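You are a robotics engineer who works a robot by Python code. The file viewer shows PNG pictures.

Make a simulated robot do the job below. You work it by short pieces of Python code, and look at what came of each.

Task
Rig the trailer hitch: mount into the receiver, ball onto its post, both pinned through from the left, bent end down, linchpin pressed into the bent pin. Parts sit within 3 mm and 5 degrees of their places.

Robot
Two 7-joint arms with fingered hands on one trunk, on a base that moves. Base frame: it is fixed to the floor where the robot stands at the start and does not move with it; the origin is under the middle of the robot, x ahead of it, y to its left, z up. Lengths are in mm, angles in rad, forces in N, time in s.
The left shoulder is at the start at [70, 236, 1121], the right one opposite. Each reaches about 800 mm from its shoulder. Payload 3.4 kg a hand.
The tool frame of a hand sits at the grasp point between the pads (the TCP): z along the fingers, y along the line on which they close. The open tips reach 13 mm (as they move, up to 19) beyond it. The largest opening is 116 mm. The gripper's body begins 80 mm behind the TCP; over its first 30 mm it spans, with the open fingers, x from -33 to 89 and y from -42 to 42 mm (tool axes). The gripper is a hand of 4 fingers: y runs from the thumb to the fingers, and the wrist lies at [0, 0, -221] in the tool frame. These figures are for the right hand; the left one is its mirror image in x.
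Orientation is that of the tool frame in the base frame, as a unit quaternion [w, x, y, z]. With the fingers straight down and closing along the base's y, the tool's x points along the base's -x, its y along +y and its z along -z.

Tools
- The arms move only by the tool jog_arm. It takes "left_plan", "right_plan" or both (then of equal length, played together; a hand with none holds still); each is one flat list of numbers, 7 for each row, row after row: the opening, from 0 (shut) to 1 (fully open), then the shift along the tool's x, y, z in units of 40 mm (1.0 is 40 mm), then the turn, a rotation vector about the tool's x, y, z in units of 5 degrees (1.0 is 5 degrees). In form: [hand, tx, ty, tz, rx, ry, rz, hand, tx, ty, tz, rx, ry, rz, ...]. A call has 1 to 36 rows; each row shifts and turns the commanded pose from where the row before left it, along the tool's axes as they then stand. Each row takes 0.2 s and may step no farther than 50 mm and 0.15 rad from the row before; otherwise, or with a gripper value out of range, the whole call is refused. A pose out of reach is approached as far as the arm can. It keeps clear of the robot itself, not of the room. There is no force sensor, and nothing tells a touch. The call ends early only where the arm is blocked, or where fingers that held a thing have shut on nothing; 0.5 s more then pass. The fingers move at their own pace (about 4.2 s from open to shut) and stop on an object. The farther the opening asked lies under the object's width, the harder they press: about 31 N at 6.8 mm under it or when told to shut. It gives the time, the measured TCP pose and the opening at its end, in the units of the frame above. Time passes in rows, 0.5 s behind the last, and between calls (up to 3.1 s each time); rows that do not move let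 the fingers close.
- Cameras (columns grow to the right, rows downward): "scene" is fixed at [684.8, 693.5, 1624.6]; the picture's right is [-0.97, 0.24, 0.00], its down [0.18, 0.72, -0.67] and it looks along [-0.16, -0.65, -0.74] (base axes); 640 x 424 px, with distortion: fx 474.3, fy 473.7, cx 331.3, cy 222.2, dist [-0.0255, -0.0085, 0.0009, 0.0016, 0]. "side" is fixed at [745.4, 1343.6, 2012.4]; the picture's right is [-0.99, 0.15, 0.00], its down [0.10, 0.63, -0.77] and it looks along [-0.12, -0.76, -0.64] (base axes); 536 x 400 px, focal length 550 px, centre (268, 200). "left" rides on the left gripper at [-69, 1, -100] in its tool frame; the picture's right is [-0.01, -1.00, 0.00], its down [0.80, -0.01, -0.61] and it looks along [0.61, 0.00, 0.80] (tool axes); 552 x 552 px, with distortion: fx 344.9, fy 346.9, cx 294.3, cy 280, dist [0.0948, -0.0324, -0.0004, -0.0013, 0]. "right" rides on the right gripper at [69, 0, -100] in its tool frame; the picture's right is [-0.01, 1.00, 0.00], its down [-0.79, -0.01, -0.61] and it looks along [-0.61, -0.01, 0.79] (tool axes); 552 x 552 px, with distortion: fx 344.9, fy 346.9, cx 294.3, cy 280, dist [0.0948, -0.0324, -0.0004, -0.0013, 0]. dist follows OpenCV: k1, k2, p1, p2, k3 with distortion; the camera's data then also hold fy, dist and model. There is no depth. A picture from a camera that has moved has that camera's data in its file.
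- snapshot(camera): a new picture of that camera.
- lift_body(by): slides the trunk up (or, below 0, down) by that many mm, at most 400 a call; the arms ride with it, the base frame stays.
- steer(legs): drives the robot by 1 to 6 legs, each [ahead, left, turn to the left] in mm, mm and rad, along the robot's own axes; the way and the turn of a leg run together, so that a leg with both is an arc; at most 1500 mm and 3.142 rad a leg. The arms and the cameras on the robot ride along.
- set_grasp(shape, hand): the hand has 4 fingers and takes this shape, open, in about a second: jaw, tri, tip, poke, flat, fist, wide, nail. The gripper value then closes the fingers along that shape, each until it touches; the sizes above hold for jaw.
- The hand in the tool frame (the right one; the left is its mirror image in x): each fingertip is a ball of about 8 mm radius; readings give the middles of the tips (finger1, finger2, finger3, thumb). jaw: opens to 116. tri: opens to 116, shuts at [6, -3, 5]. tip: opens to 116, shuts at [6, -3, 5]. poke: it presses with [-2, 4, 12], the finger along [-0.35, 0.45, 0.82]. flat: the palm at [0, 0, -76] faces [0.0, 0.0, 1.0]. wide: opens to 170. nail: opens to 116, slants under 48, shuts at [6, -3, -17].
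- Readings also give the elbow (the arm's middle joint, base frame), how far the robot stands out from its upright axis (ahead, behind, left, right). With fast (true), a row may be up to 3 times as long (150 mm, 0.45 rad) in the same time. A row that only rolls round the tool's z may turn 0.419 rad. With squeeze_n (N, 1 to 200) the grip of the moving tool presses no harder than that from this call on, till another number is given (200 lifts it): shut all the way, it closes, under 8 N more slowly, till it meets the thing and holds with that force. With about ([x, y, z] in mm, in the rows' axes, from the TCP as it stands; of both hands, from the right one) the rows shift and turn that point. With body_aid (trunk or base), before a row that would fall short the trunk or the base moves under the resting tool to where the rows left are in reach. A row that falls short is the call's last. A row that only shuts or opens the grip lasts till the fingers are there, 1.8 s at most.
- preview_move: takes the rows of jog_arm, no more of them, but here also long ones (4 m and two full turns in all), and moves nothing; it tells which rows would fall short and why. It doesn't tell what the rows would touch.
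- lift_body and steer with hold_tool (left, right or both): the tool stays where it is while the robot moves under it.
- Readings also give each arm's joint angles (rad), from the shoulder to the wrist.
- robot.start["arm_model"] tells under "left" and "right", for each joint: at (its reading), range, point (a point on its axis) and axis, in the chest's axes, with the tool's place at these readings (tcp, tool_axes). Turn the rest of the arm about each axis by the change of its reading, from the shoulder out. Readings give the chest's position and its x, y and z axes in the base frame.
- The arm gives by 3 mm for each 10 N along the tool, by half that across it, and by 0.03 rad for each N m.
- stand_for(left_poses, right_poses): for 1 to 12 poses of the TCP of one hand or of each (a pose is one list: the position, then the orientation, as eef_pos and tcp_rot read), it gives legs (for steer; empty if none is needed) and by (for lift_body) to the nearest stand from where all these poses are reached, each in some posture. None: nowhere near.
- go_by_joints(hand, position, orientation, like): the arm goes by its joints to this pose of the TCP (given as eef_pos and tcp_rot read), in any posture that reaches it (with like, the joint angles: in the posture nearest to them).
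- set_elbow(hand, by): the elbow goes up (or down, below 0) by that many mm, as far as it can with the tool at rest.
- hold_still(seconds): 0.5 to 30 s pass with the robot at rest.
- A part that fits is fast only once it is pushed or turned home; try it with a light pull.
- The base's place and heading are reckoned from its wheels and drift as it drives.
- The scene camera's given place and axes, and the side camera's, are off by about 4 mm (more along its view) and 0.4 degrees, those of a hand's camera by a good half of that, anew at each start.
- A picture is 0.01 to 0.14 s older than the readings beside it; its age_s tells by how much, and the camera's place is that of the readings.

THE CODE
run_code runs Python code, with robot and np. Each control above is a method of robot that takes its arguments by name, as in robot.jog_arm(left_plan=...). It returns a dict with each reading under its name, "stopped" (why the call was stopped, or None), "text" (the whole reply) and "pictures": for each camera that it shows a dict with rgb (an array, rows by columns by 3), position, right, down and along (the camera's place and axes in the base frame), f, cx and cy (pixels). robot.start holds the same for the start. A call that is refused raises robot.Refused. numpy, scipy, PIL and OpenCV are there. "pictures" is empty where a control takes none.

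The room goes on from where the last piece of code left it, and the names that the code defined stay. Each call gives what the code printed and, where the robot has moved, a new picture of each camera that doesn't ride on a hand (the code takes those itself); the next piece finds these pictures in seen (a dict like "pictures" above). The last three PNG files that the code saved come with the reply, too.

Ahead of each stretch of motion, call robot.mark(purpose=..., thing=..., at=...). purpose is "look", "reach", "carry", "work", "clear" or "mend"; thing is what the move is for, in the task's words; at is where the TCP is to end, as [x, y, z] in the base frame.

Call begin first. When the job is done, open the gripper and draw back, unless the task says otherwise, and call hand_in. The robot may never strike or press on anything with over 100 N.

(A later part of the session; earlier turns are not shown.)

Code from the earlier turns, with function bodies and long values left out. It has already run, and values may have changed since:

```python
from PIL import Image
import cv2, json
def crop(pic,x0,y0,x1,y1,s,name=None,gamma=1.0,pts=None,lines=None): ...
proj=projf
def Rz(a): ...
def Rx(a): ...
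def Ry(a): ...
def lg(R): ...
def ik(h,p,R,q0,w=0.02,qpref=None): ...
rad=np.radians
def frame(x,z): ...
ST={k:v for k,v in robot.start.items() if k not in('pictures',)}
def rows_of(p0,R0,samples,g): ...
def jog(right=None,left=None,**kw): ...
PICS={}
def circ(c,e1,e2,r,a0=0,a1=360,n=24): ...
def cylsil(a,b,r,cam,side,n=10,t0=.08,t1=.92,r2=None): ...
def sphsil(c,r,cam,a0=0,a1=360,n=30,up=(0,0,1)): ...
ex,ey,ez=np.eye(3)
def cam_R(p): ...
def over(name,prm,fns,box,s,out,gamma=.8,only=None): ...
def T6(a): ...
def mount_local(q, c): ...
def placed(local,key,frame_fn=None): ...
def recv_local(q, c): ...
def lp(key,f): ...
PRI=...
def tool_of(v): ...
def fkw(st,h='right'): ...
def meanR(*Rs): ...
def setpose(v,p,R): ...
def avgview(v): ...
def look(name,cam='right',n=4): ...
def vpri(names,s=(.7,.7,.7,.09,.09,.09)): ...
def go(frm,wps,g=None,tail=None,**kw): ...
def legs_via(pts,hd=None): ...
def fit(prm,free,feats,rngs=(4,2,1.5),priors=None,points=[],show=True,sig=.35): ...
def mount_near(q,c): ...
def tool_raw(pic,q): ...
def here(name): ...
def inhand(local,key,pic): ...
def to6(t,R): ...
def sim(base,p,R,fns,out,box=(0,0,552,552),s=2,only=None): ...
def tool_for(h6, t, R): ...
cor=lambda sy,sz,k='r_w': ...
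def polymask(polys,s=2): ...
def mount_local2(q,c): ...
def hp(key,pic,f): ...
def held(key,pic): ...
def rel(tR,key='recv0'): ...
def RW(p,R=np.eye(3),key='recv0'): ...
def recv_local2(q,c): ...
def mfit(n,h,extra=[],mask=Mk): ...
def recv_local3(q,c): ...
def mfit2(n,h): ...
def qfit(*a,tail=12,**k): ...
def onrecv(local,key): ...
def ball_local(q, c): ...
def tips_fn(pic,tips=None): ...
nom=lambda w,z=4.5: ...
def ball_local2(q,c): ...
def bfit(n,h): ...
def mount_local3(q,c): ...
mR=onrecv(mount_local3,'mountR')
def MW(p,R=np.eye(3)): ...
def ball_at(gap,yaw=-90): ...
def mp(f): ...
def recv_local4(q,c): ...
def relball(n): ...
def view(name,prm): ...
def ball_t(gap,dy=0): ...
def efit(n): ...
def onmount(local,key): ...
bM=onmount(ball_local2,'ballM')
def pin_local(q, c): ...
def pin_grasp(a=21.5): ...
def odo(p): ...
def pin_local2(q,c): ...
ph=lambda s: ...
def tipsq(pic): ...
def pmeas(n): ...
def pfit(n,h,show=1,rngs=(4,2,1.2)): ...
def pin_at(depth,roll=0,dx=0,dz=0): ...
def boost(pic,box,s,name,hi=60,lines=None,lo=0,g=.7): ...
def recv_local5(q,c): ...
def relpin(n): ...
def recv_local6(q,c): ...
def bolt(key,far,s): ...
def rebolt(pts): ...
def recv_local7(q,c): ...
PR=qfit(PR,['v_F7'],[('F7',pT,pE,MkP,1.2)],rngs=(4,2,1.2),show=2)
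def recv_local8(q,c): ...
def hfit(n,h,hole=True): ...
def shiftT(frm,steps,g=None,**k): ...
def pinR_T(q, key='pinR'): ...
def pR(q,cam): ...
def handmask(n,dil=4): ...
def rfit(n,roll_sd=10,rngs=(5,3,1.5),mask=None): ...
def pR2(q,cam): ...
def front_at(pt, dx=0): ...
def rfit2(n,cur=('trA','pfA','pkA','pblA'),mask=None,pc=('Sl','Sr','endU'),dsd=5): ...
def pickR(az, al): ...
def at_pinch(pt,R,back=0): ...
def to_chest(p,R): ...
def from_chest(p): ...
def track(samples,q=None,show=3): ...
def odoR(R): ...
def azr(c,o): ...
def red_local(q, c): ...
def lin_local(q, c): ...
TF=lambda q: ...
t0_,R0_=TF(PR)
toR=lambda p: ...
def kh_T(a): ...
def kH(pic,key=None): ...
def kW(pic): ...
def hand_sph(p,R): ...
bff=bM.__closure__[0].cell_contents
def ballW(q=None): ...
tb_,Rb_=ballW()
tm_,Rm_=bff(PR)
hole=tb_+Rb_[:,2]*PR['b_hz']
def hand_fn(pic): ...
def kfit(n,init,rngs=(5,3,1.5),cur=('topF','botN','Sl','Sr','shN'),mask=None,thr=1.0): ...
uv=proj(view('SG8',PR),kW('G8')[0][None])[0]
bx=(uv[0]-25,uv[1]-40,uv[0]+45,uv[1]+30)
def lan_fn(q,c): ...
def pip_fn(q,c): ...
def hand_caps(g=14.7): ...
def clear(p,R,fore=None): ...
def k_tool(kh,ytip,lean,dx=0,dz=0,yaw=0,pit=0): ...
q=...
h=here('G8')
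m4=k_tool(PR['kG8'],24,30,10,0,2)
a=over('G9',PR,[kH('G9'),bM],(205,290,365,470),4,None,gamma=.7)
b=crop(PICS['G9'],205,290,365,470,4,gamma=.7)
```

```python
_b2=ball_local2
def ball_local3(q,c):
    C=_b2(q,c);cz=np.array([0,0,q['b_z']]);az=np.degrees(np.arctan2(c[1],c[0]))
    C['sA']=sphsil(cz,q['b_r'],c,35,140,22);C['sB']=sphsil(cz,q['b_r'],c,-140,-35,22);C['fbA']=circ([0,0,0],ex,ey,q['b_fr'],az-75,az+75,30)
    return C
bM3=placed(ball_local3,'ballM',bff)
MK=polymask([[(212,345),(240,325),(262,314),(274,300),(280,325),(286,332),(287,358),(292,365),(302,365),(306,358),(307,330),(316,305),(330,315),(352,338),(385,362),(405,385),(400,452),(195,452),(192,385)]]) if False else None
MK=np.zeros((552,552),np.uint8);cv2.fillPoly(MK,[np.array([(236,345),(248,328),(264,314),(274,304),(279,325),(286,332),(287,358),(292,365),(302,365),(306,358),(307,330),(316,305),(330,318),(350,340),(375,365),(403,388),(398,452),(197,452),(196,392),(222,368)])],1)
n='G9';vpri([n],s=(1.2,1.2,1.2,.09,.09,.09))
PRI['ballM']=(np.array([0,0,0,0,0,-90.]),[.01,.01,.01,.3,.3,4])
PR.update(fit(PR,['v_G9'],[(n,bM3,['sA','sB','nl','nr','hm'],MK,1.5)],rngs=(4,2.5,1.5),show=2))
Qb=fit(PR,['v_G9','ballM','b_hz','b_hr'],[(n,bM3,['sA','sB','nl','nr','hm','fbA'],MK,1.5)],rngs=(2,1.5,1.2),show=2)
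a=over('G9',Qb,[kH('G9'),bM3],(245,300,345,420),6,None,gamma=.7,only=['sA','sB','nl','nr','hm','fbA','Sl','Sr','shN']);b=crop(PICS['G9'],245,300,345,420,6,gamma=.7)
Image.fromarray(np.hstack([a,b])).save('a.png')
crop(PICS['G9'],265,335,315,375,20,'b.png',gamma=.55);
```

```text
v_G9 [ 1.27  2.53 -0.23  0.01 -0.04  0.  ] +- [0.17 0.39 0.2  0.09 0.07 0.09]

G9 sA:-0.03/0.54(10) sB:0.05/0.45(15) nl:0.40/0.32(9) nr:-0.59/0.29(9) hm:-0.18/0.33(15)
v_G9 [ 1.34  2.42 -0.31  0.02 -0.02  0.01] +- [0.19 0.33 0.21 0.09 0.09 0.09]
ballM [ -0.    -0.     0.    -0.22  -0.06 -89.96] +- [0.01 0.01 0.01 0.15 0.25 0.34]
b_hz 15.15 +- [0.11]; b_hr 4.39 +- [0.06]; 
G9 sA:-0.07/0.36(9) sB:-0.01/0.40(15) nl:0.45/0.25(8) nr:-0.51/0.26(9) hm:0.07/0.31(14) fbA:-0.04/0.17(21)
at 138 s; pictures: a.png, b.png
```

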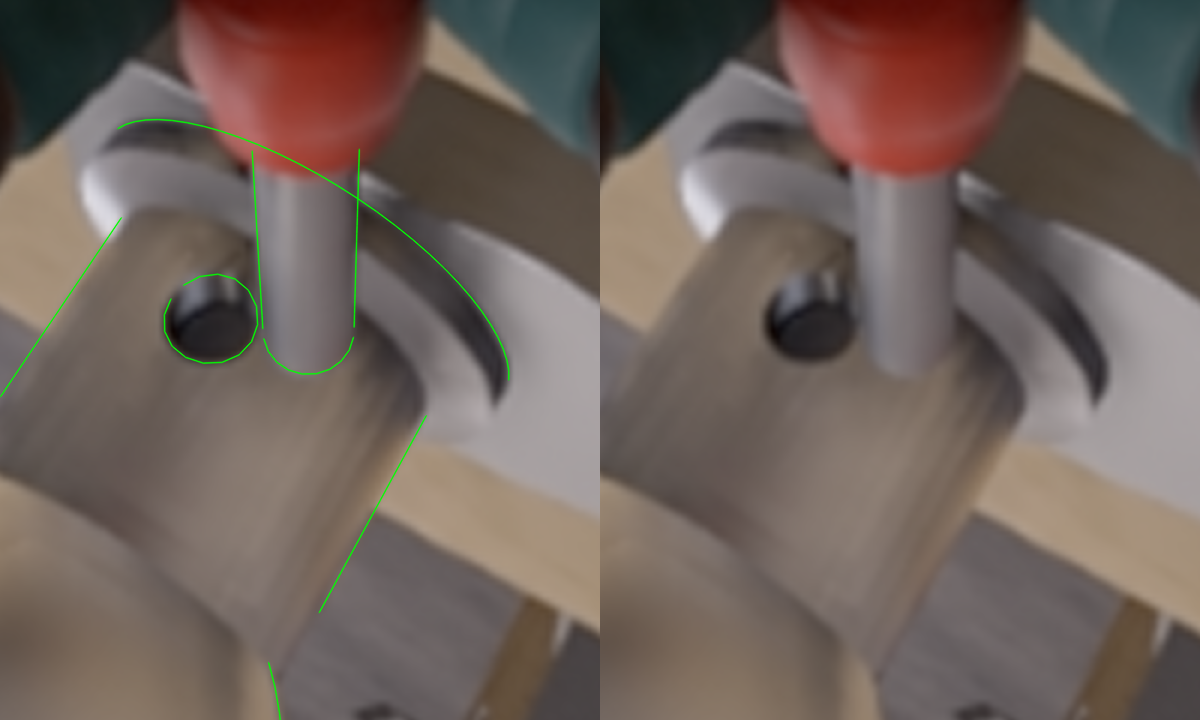

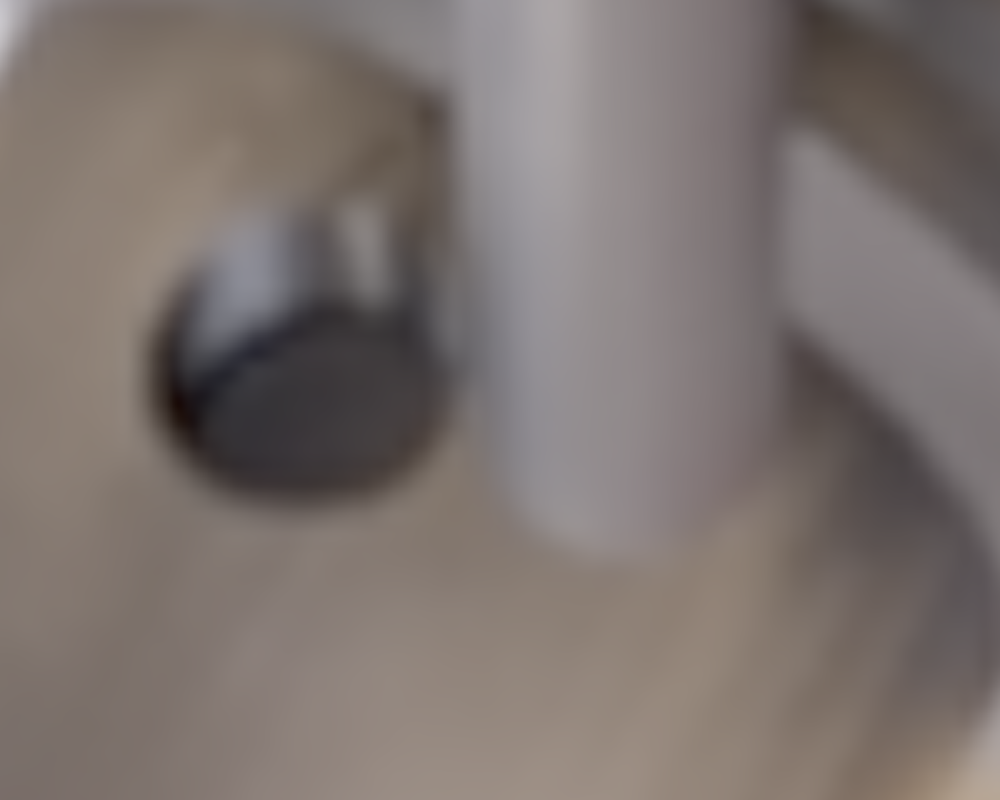

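```python
PR.update(Qb);PR['ballM']=np.array([0,0,0,0,0,-90.])
PR.update(fit(PR,['v_G9'],[('G9',bM3,['sA','sB','nl','nr','hm','fbA'],MK,1.5)],rngs=(1.5,1.2),show=2))
tb_,Rb_=ballW();hole=tb_+Rb_[:,2]*PR['b_hz']
kfit('G9',PR['kG8'],rngs=(2,1.5,1.2))
def kinfo(n):
    t,R=kW(n);tip=t-R[:,2]*PR['k_L'];d=Rm_.T@R[:,2]
    print('tip',(Rm_.T@(tip-hole)).round(2),'knob base',(Rm_.T@(t-hole)).round(2),'yaw',np.degrees(np.arctan2(d[0],d[1])).round(2),'pitch',np.degrees(np.arctan2(d[2],d[1])).round(2),clear(*here(n)))
kinfo('G9')
_rl=red_local
def red_local(q,c):
    C=_rl(q,c);a=azr(c,[0,0,0]);C['topA']=circ([0,0,q['k_h']-.4],ex,ey,q['k_r']-.4,a+100,a+260,10);C['tipC']=circ([0,0,-q['k_L']],ex,ey,q['k_tr'],a-25,a+25,3);return C
vpri(['SG7','SG6'],s=(3,3,3,.01,.01,.01));PR['v_SG7']=np.array([2.,-2,1.5,0,0,0]);PRI['k_L']=(46,3);PRI['k_tl']=(4.5,1)
PRI['kG6']=(np.array([-19.6,-.2,3.45,14.4,0]),[.3,1,1,3,2]);PRI['kG7']=(np.array([-19.6,-.2,3.45,16.8,0]),[.3,1,1,3,2])
Qk=fit(PR,['kG6','kG7','k_L','k_tl','v_SG7','v_SG6'],[('G6',kH('G6'),['topF','botN','Sl','Sr','shN'],None,1.0),('G7',kH('G7'),['topF','botN','Sl','Sr','shN'],None,1.0),('SG7',kH('G7'),['topA','Sl','Sr','tipC'],None,3),('SG6',kH('G6'),['topA','Sl','Sr','tipC'],None,3)],rngs=(1.5,1.2,1),show=2)
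uv=proj(view('SG7',PR),kW('G7')[0][None])[0];bx=(uv[0]-15,uv[1]-15,uv[0]+20,uv[1]+20)
a=over('SG7',Qk,[kH('G7')],bx,16,None,gamma=.8,only=['Sl','Sr','tipC','topA'])
uv=proj(view('SG6',PR),kW('G6')[0][None])[0];bx=(uv[0]-15,uv[1]-15,uv[0]+20,uv[1]+20)
b=over('SG6',Qk,[kH('G6')],bx,16,None,gamma=.8,only=['Sl','Sr','tipC','topA'])
Image.fromarray(np.hstack([a[:555],b[:555]])).save('a.png')
```

```text
v_G9 [ 1.28  2.52 -0.23  0.01 -0.05  0.  ] +- [0.16 0.3  0.19 0.09 0.07 0.09]

G9 sA:-0.16/0.41(9) sB:-0.02/0.34(14) nl:0.42/0.32(9) nr:-0.55/0.27(9) hm:-0.00/0.23(13) fbA:-0.04/0.17(21)
kG9 [-19.58  -0.14   3.41  17.67  -0.07] +- [0.21 0.05 0.28 0.15 0.09]

G9 topF:0.03/0.12(14) botN:-0.07/0.40(10) Sl:-0.06/0.36(19) Sr:0.04/0.42(20) shN:0.09/0.27(7)
tip [11.54 26.27  1.45] knob base [13.06 72.24  1.37] yaw 1.9 pitch -0.1 {'lantern': (14.2, 7), 'ball': (58.6, 1), 'plate': (51.6, 3)}
Traceback (most recent call last):
  File "code136", line 14, in <module>
    Qk=fit(PR,['kG6','kG7','k_L','k_tl','v_SG7','v_SG6'],[('G6',kH('G6'),['topF','botN','Sl','Sr','shN'],None,1.0),('G7',kH('G7'),['topF','botN','Sl','Sr','shN'],None,1.0),('SG7',kH('G7'),['topA','Sl','Sr','tipC'],None,3),('SG6',kH('G6'),['topA','Sl','Sr','tipC'],None,3)],rngs=(1.5,1.2,1),show=2)
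  File "code24", line 18, in fit
    v=view(nm,q);cv=fn(q,v['position']);m=[measure(v,cv[bare(c)],rng,thr=f[4] if len(f)>4 else 3,pol=pol(c)) for c in cs]
  File "code57", line 4, in view
    q=_view(name,prm)
  File "code14", line 24, in view
    t=np.array(p['st'][k+'_eef_pos']);Q=rv(rad(d[3:]));c=t+Q@(c-t)+d[:3];R=Q@R
               ~~~~~~~^^^^^^^^^^^^^^
KeyError: 'scene_eef_pos'
at 138 s; pictures: none, as the robot has not moved
```

```python
for k in('v_SG7','v_SG6'): PR.pop(k);PRI.pop(k)
def offs(fn,key): return lambda q,c:{k:v+q[key] for k,v in fn(q,c).items()}
PR['oS7']=np.array([-2.,2,-1.5]);PR['oS6']=np.array([-1.,0.5,-.5]);PRI['oS7']=PRI['oS6']=(np.zeros(3),[3,3,3])
Qk=fit(PR,['kG6','kG7','k_L','k_tl','oS7','oS6'],[('G6',kH('G6'),['topF','botN','Sl','Sr','shN'],None,1.0),('G7',kH('G7'),['topF','botN','Sl','Sr','shN'],None,1.0),('SG7',offs(kH('G7'),'oS7'),['topA','Sl','Sr','tipC'],None,3),('SG6',offs(kH('G6'),'oS6'),['topA','Sl','Sr','tipC'],None,3)],rngs=(1.5,1.2,1),show=2)
uv=proj(view('SG7',PR),kW('G7')[0][None])[0];bx=(uv[0]-15,uv[1]-15,uv[0]+20,uv[1]+20)
a=over('SG7',Qk,[offs(kH('G7'),'oS7')],bx,16,None,gamma=.8,only=['Sl','Sr','tipC','topA'])
uv=proj(view('SG6',PR),kW('G6')[0][None])[0];bx=(uv[0]-15,uv[1]-15,uv[0]+20,uv[1]+20)
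b=over('SG6',Qk,[offs(kH('G6'),'oS6')],bx,16,None,gamma=.8,only=['Sl','Sr','tipC','topA'])
Image.fromarray(np.hstack([a[:555],b[:555]])).save('a.png')
```

```text
kG6 [-19.67  -0.21   3.38  14.41  -0.16] +- [0.21 0.05 0.27 0.3  0.08]
kG7 [-19.63  -0.21   3.39  16.89  -0.2 ] +- [0.21 0.05 0.28 0.28 0.07]
k_L 45.48 +- [0.53]; k_tl 3.88 +- [0.65]; oS7 [-1.81  0.52 -2.56] +- [0.42 2.52 1.55]
oS6 [-1.71  0.42 -0.9 ] +- [0.57 2.41 1.67]

G6 topF:0.01/0.13(14) botN:-0.04/0.22(12) Sl:-0.02/0.16(20) Sr:-0.01/0.12(23) shN:0.09/0.25(9)
G7 topF:-0.00/0.08(14) botN:-0.08/0.23(12) Sl:0.03/0.12(23) Sr:-0.03/0.15(23) shN:0.02/0.09(10)
SG7 topA:-0.00/0.37(10) Sl:0.23/0.09(24) Sr:-0.59/0.22(21) tipC:-0.06/0.04(3)
SG6 topA:0.06/0.09(10) Sl:-0.22/0.09(24) Sr:0.21/0.08(24) tipC:0.16/0.05(3)
at 138 s; pictures: a.png
```

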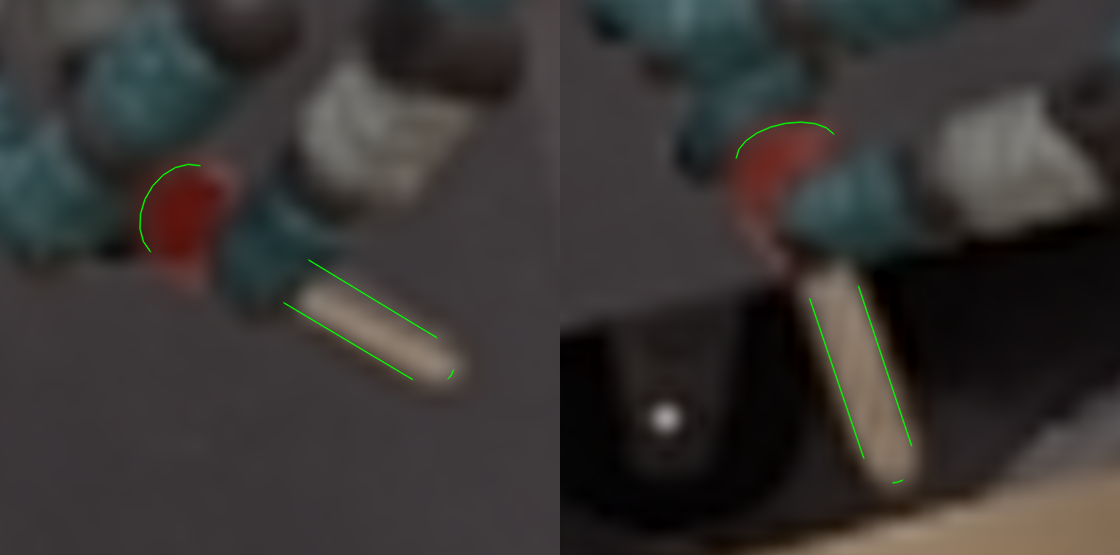

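```python
PR.update(Qk);PRI.pop('oS7');PRI.pop('oS6')
h=here('G9');go(h,[k_tool(PR['kG9'],21,30,0,0,1.5)],0,n=4)
def kstep(n,prevn):
    look(n,n=8);vpri([n],s=(1.0,1.0,1.0,.09,.09,.09));PR['v_'+n]=PR['v_'+prevn].copy();PRI['v_'+n]=(np.r_[PR['v_'+prevn][:3],0,0,0],PRI['v_'+n][1])
    PR.update(fit(PR,['v_'+n],[(n,bM3,['sA','sB','nl','nr','fbA'],MK,1.5)],rngs=(3,2,1.2),show=2))
    kfit(n,PR['k'+prevn],rngs=(2,1.5,1.2));kinfo(n)
    a=over(n,PR,[kH(n),bM3],(245,290,365,420),5,None,gamma=.7,only=['sA','sB','nl','nr','hm','fbA','Sl','Sr','shN','botN']);b=crop(PICS[n],245,290,365,420,5,gamma=.7)
    Image.fromarray(np.hstack([a,b])).save('a.png')
    crop(PICS[n],272,330,322,375,20,'b.png',gamma=.55);
kstep('G10','G9')
```

```text
stopped: None | t 139.0 R [706.6, -89.6, 840.8] [-0.052, 0.605, 0.74, -0.288] w 4.1 q [1.478, 0.082, -1.751, 1.018, -1.236, 1.866, -2.059] elb [682.3, -287.5, 1089.6] base [282.5, -179.7, 0.329] chest [286.3, -176.9, 1117.9]
v_G10 [1.37 2.52 0.4  0.01 0.01 0.  ] +- [0.16 0.3  0.2  0.09 0.08 0.09]

G10 sA:0.10/0.42(6) sB:-0.01/0.54(17) nl:0.33/0.18(10) nr:-0.59/0.26(8) fbA:-0.08/0.13(18)
kG10 [-19.53  -0.14   3.34  17.65   0.06] +- [0.21 0.05 0.27 0.14 0.08]

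G10 topF:0.03/0.13(14) botN:-0.07/0.31(11) Sl:-0.08/0.24(23) Sr:0.03/0.18(22) shN:0.01/0.12(10)
tip [-0.54 21.68  0.73] knob base [ 0.89 67.14  0.66] yaw 1.8 pitch -0.09 {'lantern': (8.7, 7), 'ball': (54.7, 1), 'plate': (46.3, 3)}
at 139 s; pictures: scene, side, a.png, b.png
```

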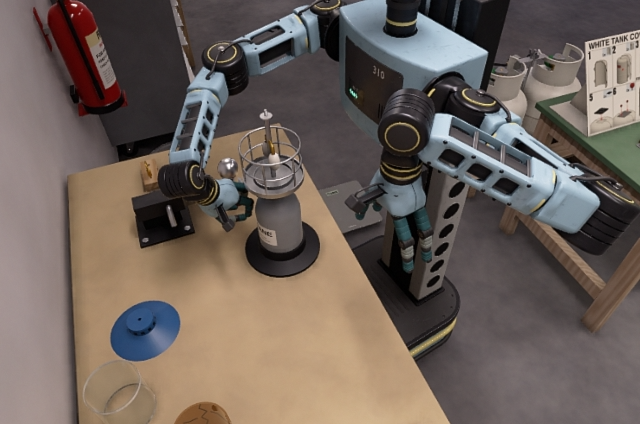

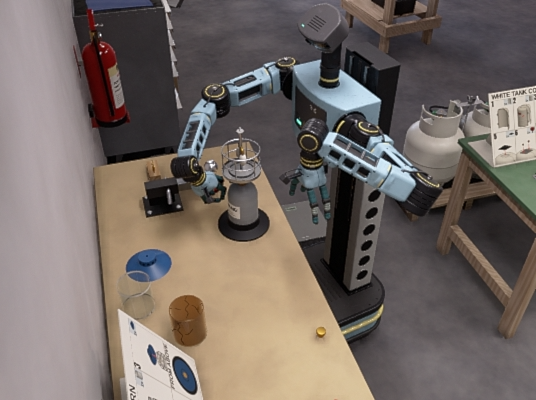

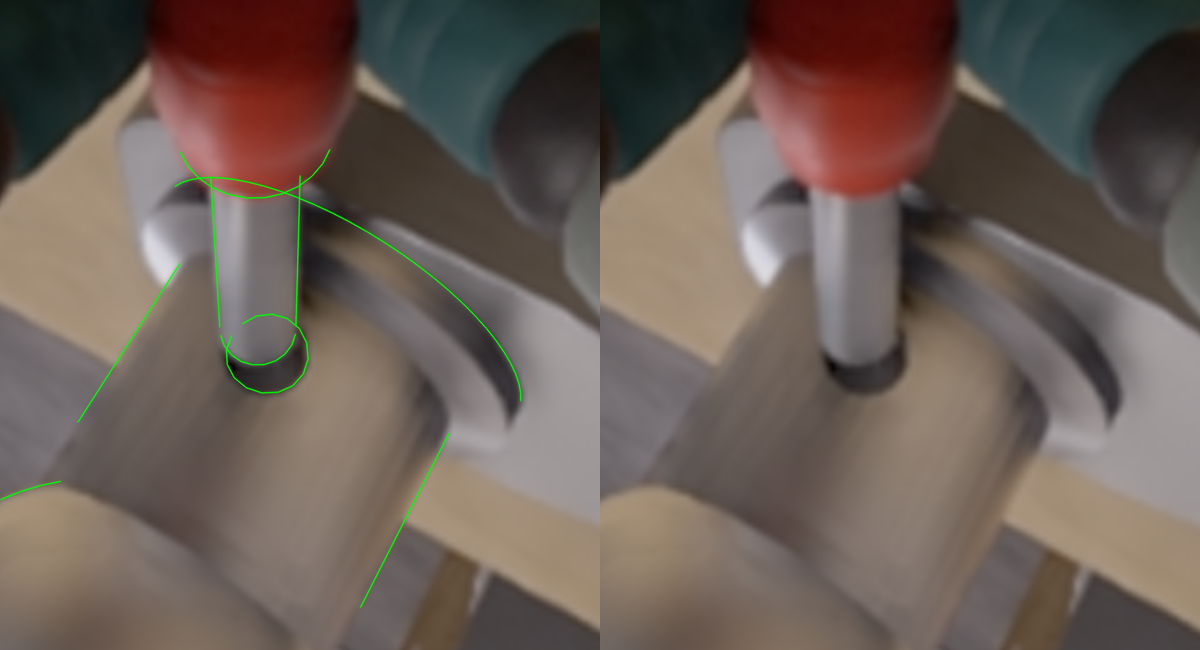

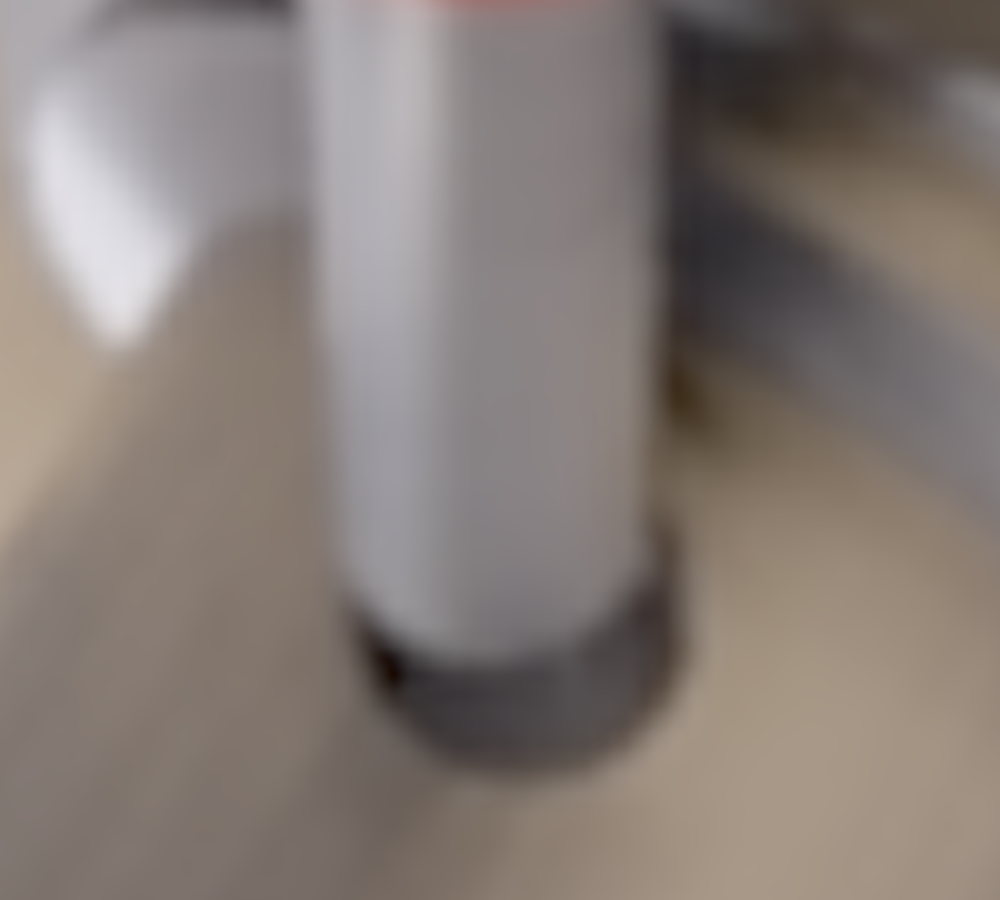

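```python
h=here('G10');kh=PR['kG10']
robot.mark(purpose='work',thing='ball pin',at=odo(k_tool(kh,18.35-PR['k_L'],22)[0]))
sm=[k_tool(kh,20.3,30,0,0,1.5),k_tool(kh,17.5,30,0,0,1.2),k_tool(kh,14.5,30,0,0,.8),k_tool(kh,11.5,30,0,0,.3),k_tool(kh,9,30,0,0,0)]
jog(rows_of(*h,sm,0))
kstep('G11','G10');print(ST['right_fingertips'])
```

```text
stopped: None | t 140.4 R [706.8, -103.3, 840.9] [-0.046, 0.594, 0.751, -0.286] w 4.4 q [1.485, 0.136, -1.754, 1.101, -1.25, 1.855, -2.065] elb [688.4, -301.2, 1090.2] base [282.5, -179.7, 0.329] chest [286.2, -177.1, 1117.9]
v_G11 [ 0.79  2.68  0.47 -0.    0.01 -0.01] +- [0.14 0.25 0.18 0.09 0.07 0.09]

G11 sA:0.15/0.30(7) sB:0.07/0.61(17) nl:0.51/0.35(9) nr:-0.39/0.25(10) fbA:-0.11/0.10(18)
kG11 [-18.91  -0.14   2.3   18.7    0.13] +- [0.22 0.05 0.29 0.24 0.09]

G11 topF:-0.14/0.17(14) botN:-0.32/0.22(12) Sl:-0.05/0.48(21) Sr:0.08/0.52(20) shN:0.22/0.47(6)
tip [ 0.02 10.05 -0.44] knob base [ 0.32 55.52  0.44] yaw 0.37 pitch 1.11 {'lantern': (17.3, 7), 'ball': (42.3, 1), 'plate': (34.3, 3)}
[[19.1, 5.7, 4.2], [-19.0, 14.7, 5.0], [-17.8, -14.8, 4.7], [18.6, -7.4, 4.2]]
at 140 s; pictures: scene, side, a.png, b.png
```

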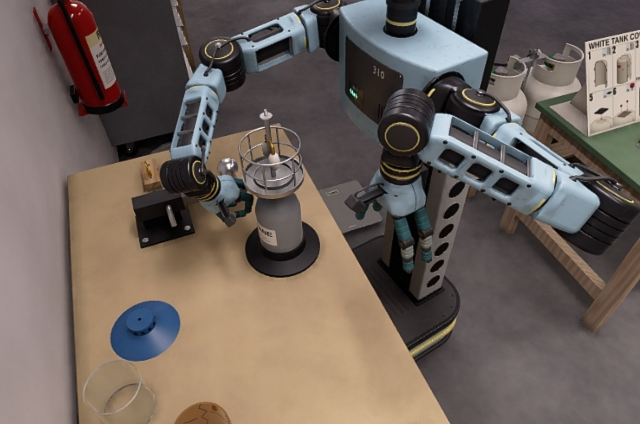

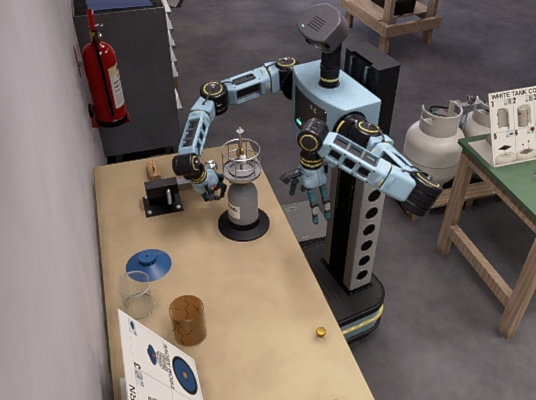

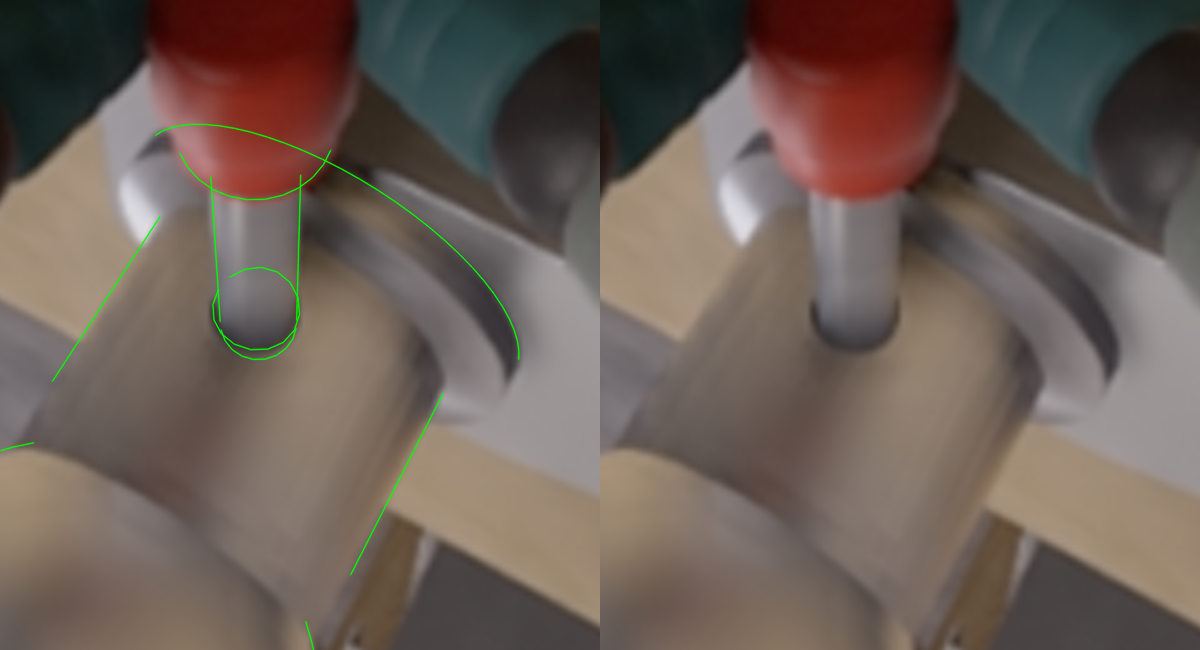

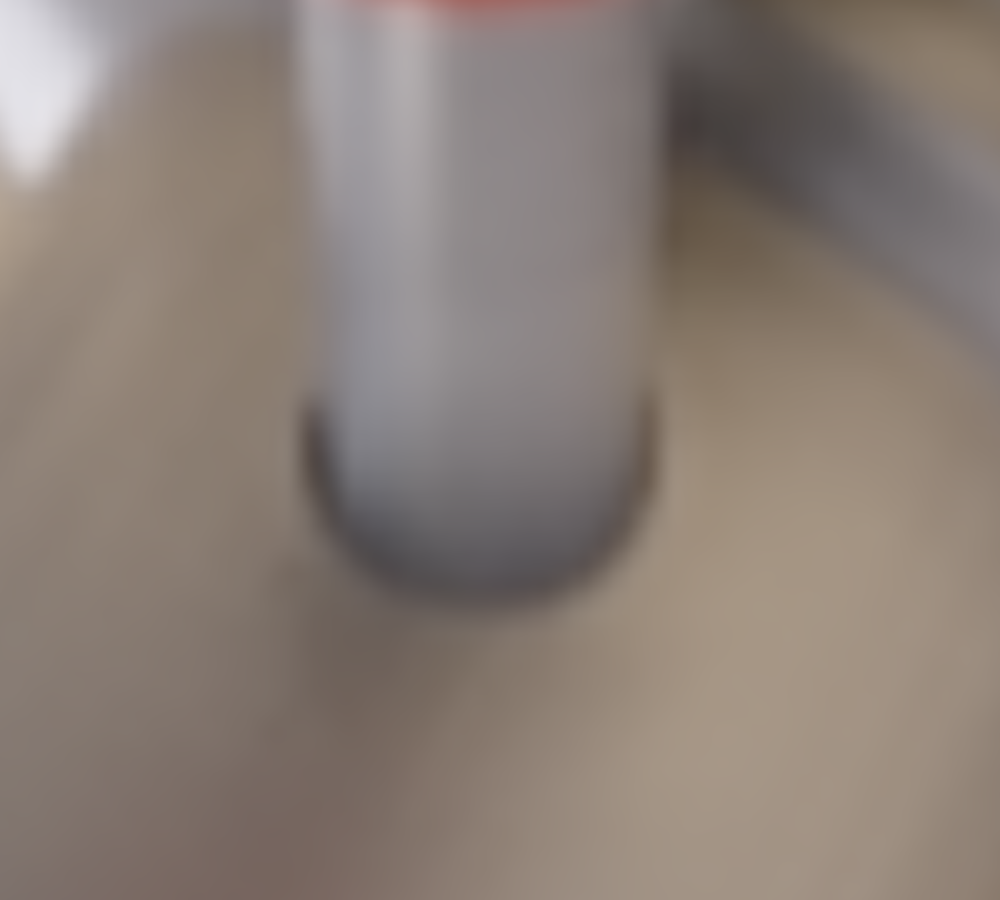

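```python
PR['kG11']=PR['kG10'].copy();kinfo('G11');h=here('G11')
for ln in(30,26,22): print(ln,clear(*k_tool(kh,18.35-PR['k_L'],ln)))
sm=[k_tool(kh,y_,l_) for y_,l_ in((6.5,30),(2.5,29.3),(-2,28.3),(-6.5,27.2),(-10.5,26.2),(-14,25.4),(-17,25))]
jog(rows_of(*h,sm,0))
def kstep(n,prevn,cur=('topF','botN','Cl','Cr')):
    look(n,n=8);vpri([n],s=(1.0,1.0,1.0,.09,.09,.09));PR['v_'+n]=PR['v_'+prevn].copy();PRI['v_'+n]=(np.r_[PR['v_'+prevn][:3],0,0,0],PRI['v_'+n][1])
    PR.update(fit(PR,['v_'+n],[(n,bM3,['sA','sB','nl','nr','fbA'],MK,1.5)],rngs=(3,2,1.2),show=2))
    PR['k'+n]=PR['k'+prevn].copy();PRI['k'+n]=(PR['k'+n].copy(),[2,1,.5,.5,.5])
    PR.update(fit(PR,['k'+n],[(n,kH(n),list(cur),None,1.0)],rngs=(4,2,1.2),show=1));kinfo(n)
    a=over(n,PR,[kH(n),bM3],(225,255,375,420),4,None,gamma=.7,only=['sA','sB','nl','nr','hm','fbA','topF','botN']);b=crop(PICS[n],225,255,375,420,4,gamma=.7)
    Image.fromarray(np.hstack([a,b])).save('a.png')
kstep('G12','G11');print(ST['right_fingertips'])
```

```text
tip [ 0.11  9.13 -0.15] knob base [ 0.03 54.61 -0.02] yaw -0.1 pitch 0.17 {'lantern': (17.3, 7), 'ball': (42.3, 1), 'plate': (34.3, 3)}
30 {'lantern': (39.8, 12), 'ball': (8.5, 1), 'plate': (0.4, 3)}
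26 {'lantern': (35.0, 12), 'ball': (9.5, 1), 'plate': (1.1, 3)}
22 {'lantern': (30.1, 12), 'ball': (10.6, 1), 'plate': (1.8, 3)}
stopped: None | t 142.1 R [711.4, -128.1, 840.0] [-0.018, 0.603, 0.754, -0.259] w 4.7 q [1.517, 0.26, -1.768, 1.297, -1.297, 1.805, -1.991] elb [696.2, -331.7, 1097.1] base [282.5, -179.7, 0.329] chest [286.2, -177.0, 1117.9]
v_G12 [ 0.9   4.21  1.07 -0.01 -0.11  0.  ] +- [0.11 0.33 0.19 0.09 0.07 0.09]

G12 sA:-0.20/0.42(8) sB:0.16/0.45(9) nl:0.04/0.37(10) nr:-0.16/0.20(10) fbA:none
kG12 [-19.09  -0.19   2.03  16.79   0.08] +- [0.26 0.05 0.33 0.41 0.29]

G12 topF:-0.07/0.14(14) botN:-0.19/0.26(12) Cl:-0.14/0.12(3) Cr:0.47/0.34(3)
tip [  1.31 -13.77   2.85] knob base [ 0.79 31.7   2.13] yaw -0.65 pitch -0.91 {'lantern': (31.6, 12), 'ball': (20.6, 1), 'plate': (11.9, 3)}
[[19.1, 5.7, 4.2], [-19.0, 14.7, 5.0], [-17.8, -14.8, 4.7], [18.6, -7.4, 4.2]]
at 142 s; pictures: scene, side, a.png
```

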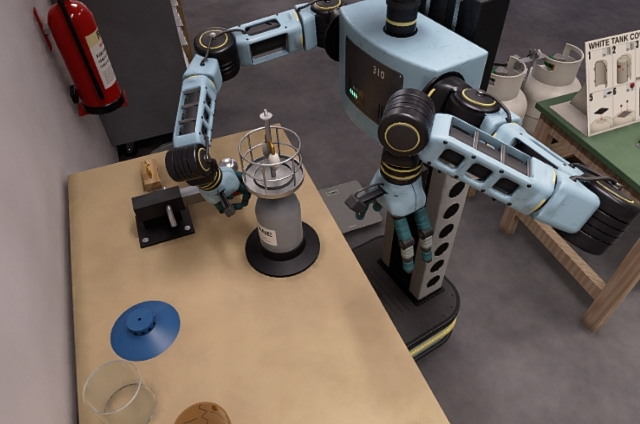

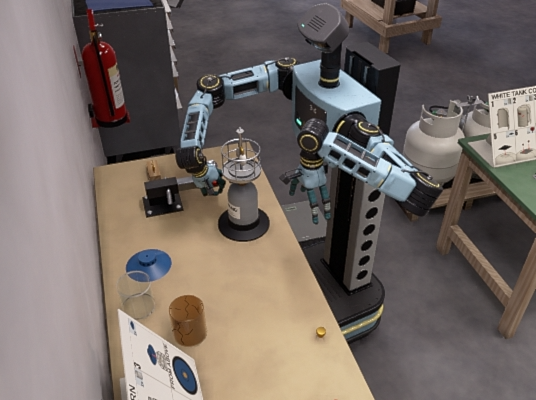

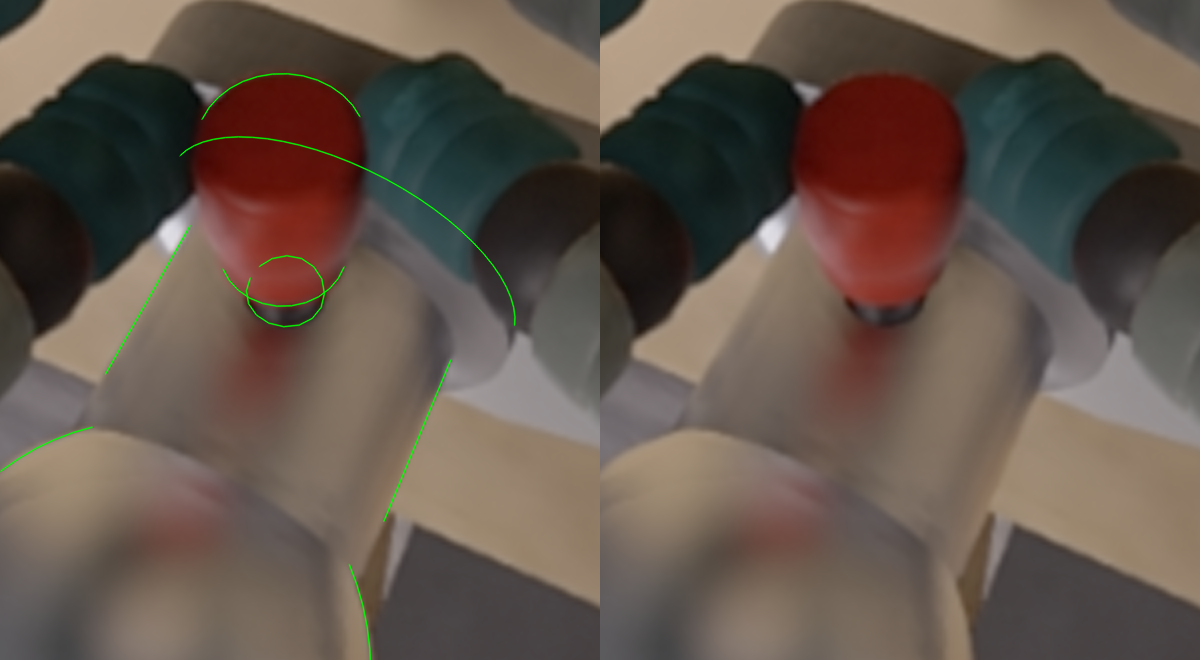

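```python
c0=k_tool(kh,-17,25)
sm=[k_tool(kh,y_,l_,0.1,0.3) for y_,l_ in((-19.5,24),(-23,22.5),(-26,21),(-28,20),(-29,20))]
jog(rows_of(*c0,sm,0))
MK=np.zeros((552,552),np.uint8);cv2.fillPoly(MK,[np.array([(240,348),(252,330),(266,316),(273,316),(280,332),(296,338),(312,332),(320,316),(330,319),(346,342),(372,370),(403,392),(398,452),(197,452),(196,396),(222,372)])],1)
PR['v_G12']=PR['v_G11'].copy()
kstep('G13','G12');print(ST['right_fingertips'])
look('SG13','scene',n=8)
crop(PICS['SG13'],205,160,265,225,14,'b.png',gamma=.7);
```

```text
stopped: None | t 143.4 R [713.0, -138.1, 840.8] [0.01, 0.611, 0.758, -0.226] w 4.3 q [1.546, 0.33, -1.778, 1.433, -1.349, 1.754, -1.925] elb [698.5, -353.2, 1107.3] base [282.4, -179.7, 0.329] chest [286.5, -175.6, 1119.0]
v_G13 [-0.03  1.81  0.75  0.   -0.   -0.01] +- [0.13 0.32 0.16 0.09 0.09 0.09]

G13 sA:0.05/0.62(5) sB:-0.13/0.38(6) nl:none nr:none fbA:none
kG13 [-18.97  -0.23   1.68  16.43   0.36] +- [0.26 0.06 0.34 0.42 0.32]

G13 topF:-0.05/0.23(13) botN:-0.25/0.43(11) Cl:0.19/0.16(3) Cr:none
tip [  1.4  -25.98   3.38] knob base [ 0.42 19.48  2.63] yaw -1.24 pitch -0.95 {'lantern': (26.3, 12), 'ball': (10.8, 1), 'plate': (3.1, 3)}
[[19.1, 5.7, 4.2], [-19.2, 14.5, 4.2], [-17.8, -14.8, 4.7], [18.6, -7.4, 4.2]]
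at 145 s; pictures: scene, side, a.png, b.png
```

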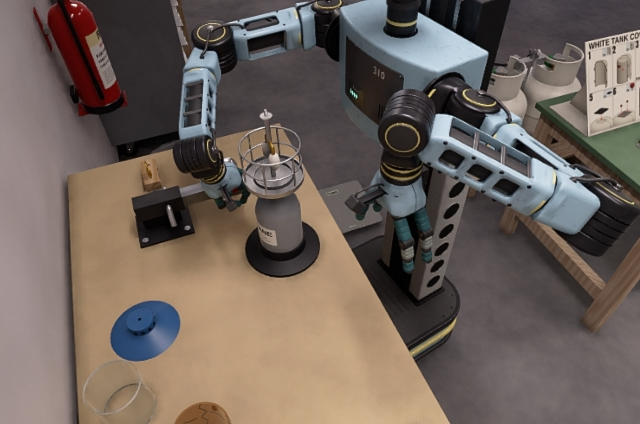

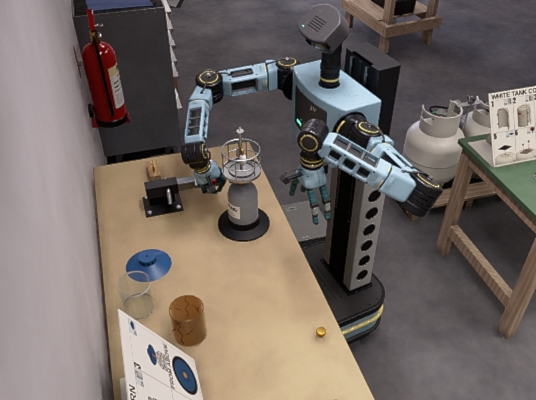

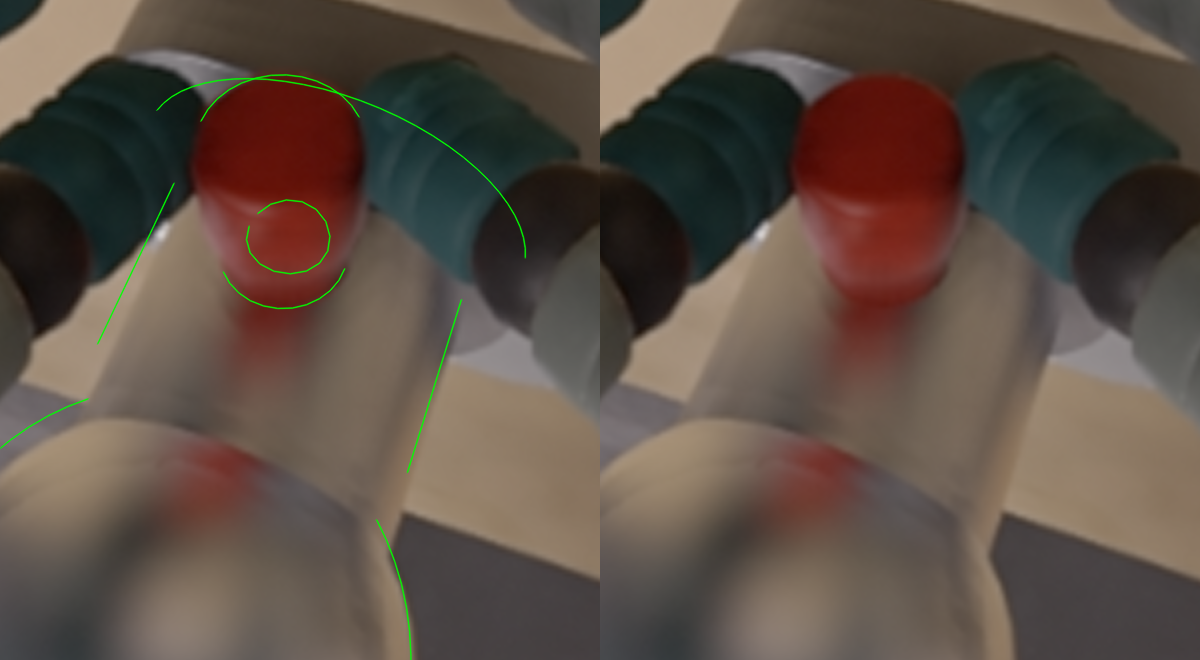

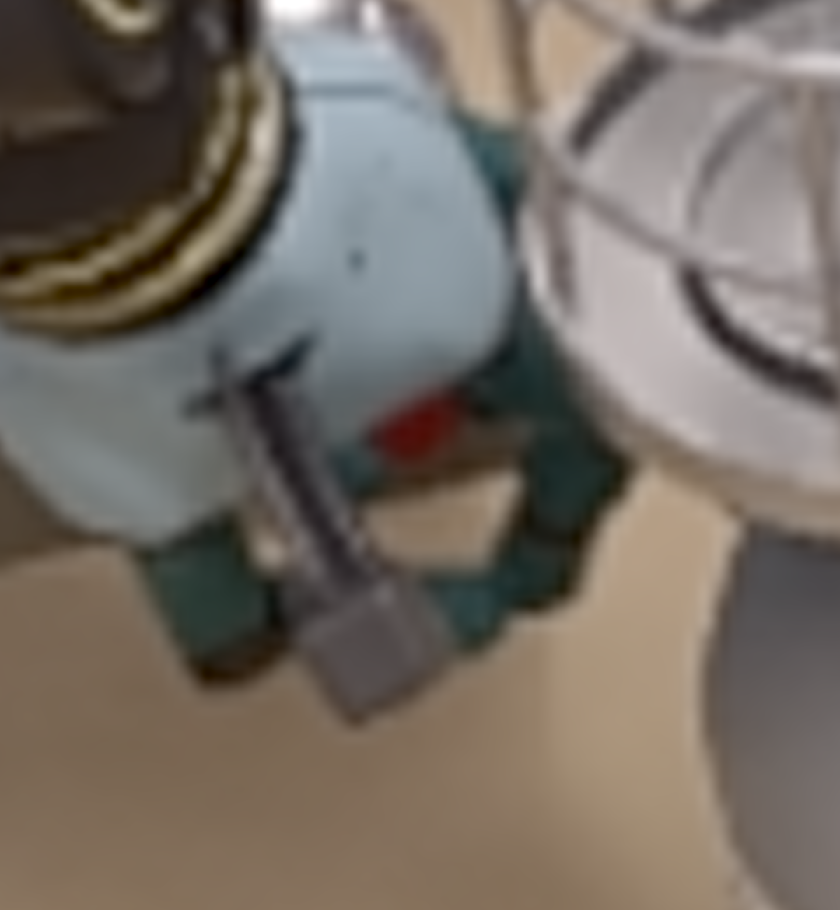

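```python
def rawpose(n):
    q=dict(PR);q['v_'+n]=np.zeros(6);return tool_raw(n,q)
for n,c_ in(('G11',k_tool(kh,9.13,30)),('G12',k_tool(kh,-17,25)),('G13',sm[-1])):
    p_,R_=rawpose(n);print(n,(Rm_.T@(p_+PR['v_G11'][:3]-c_[0])).round(2),np.degrees(lg(Rm_.T@R_@c_[1].T@Rm_)).round(2))
n='G13b';look(n,n=8);PR['v_'+n]=np.array([.8,6,1,0,0,0]);PRI['v_'+n]=(np.r_[PR['v_G11'][:3],0,0,0],[3,3,3,.15,.15,.15])
p_,R_=rawpose(n);print(n,(Rm_.T@(p_+PR['v_G11'][:3]-c_[0])).round(2),np.degrees(lg(Rm_.T@R_@c_[1].T@Rm_)).round(2))
PR.update(fit(PR,['v_'+n],[(n,bM3,['sA','sB','nl','nr'],MK,2.5)],rngs=(8,5,3,1.5),show=2))
PR['k'+n]=PR['kG13'].copy();kinfo(n)
over(n,PR,[kH(n),bM3,mR],(150,200,450,470),3.6,'a.png',gamma=.7)
crop(PICS[n],0,0,552,552,2,'b.png',gamma=.7);
```

```text
G11 [-0.03  0.01  0.08] [ 0.17 -0.2   0.11]
G12 [-0.24  0.9   0.23] [-0.11  0.18  0.27]
G13 [0.36 2.69 0.47] [0.09 0.13 0.54]
G13b [0.36 2.7  0.4 ] [0.1  0.14 0.55]
v_G13b [-1.12  4.35 -0.11  0.11 -0.18 -0.  ] +- [0.15 0.24 0.17 0.15 0.1  0.15]

G13b sA:-0.45/0.45(10) sB:-0.14/0.59(19) nl:0.87/0.17(7) nr:-0.42/0.19(10)
tip [  0.7  -23.3    2.36] knob base [-0.29 22.17  1.67] yaw -1.24 pitch -0.86 {'lantern': (24.8, 12), 'ball': (13.7, 1), 'plate': (4.1, 3)}
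at 149 s; pictures: a.png, b.png
```

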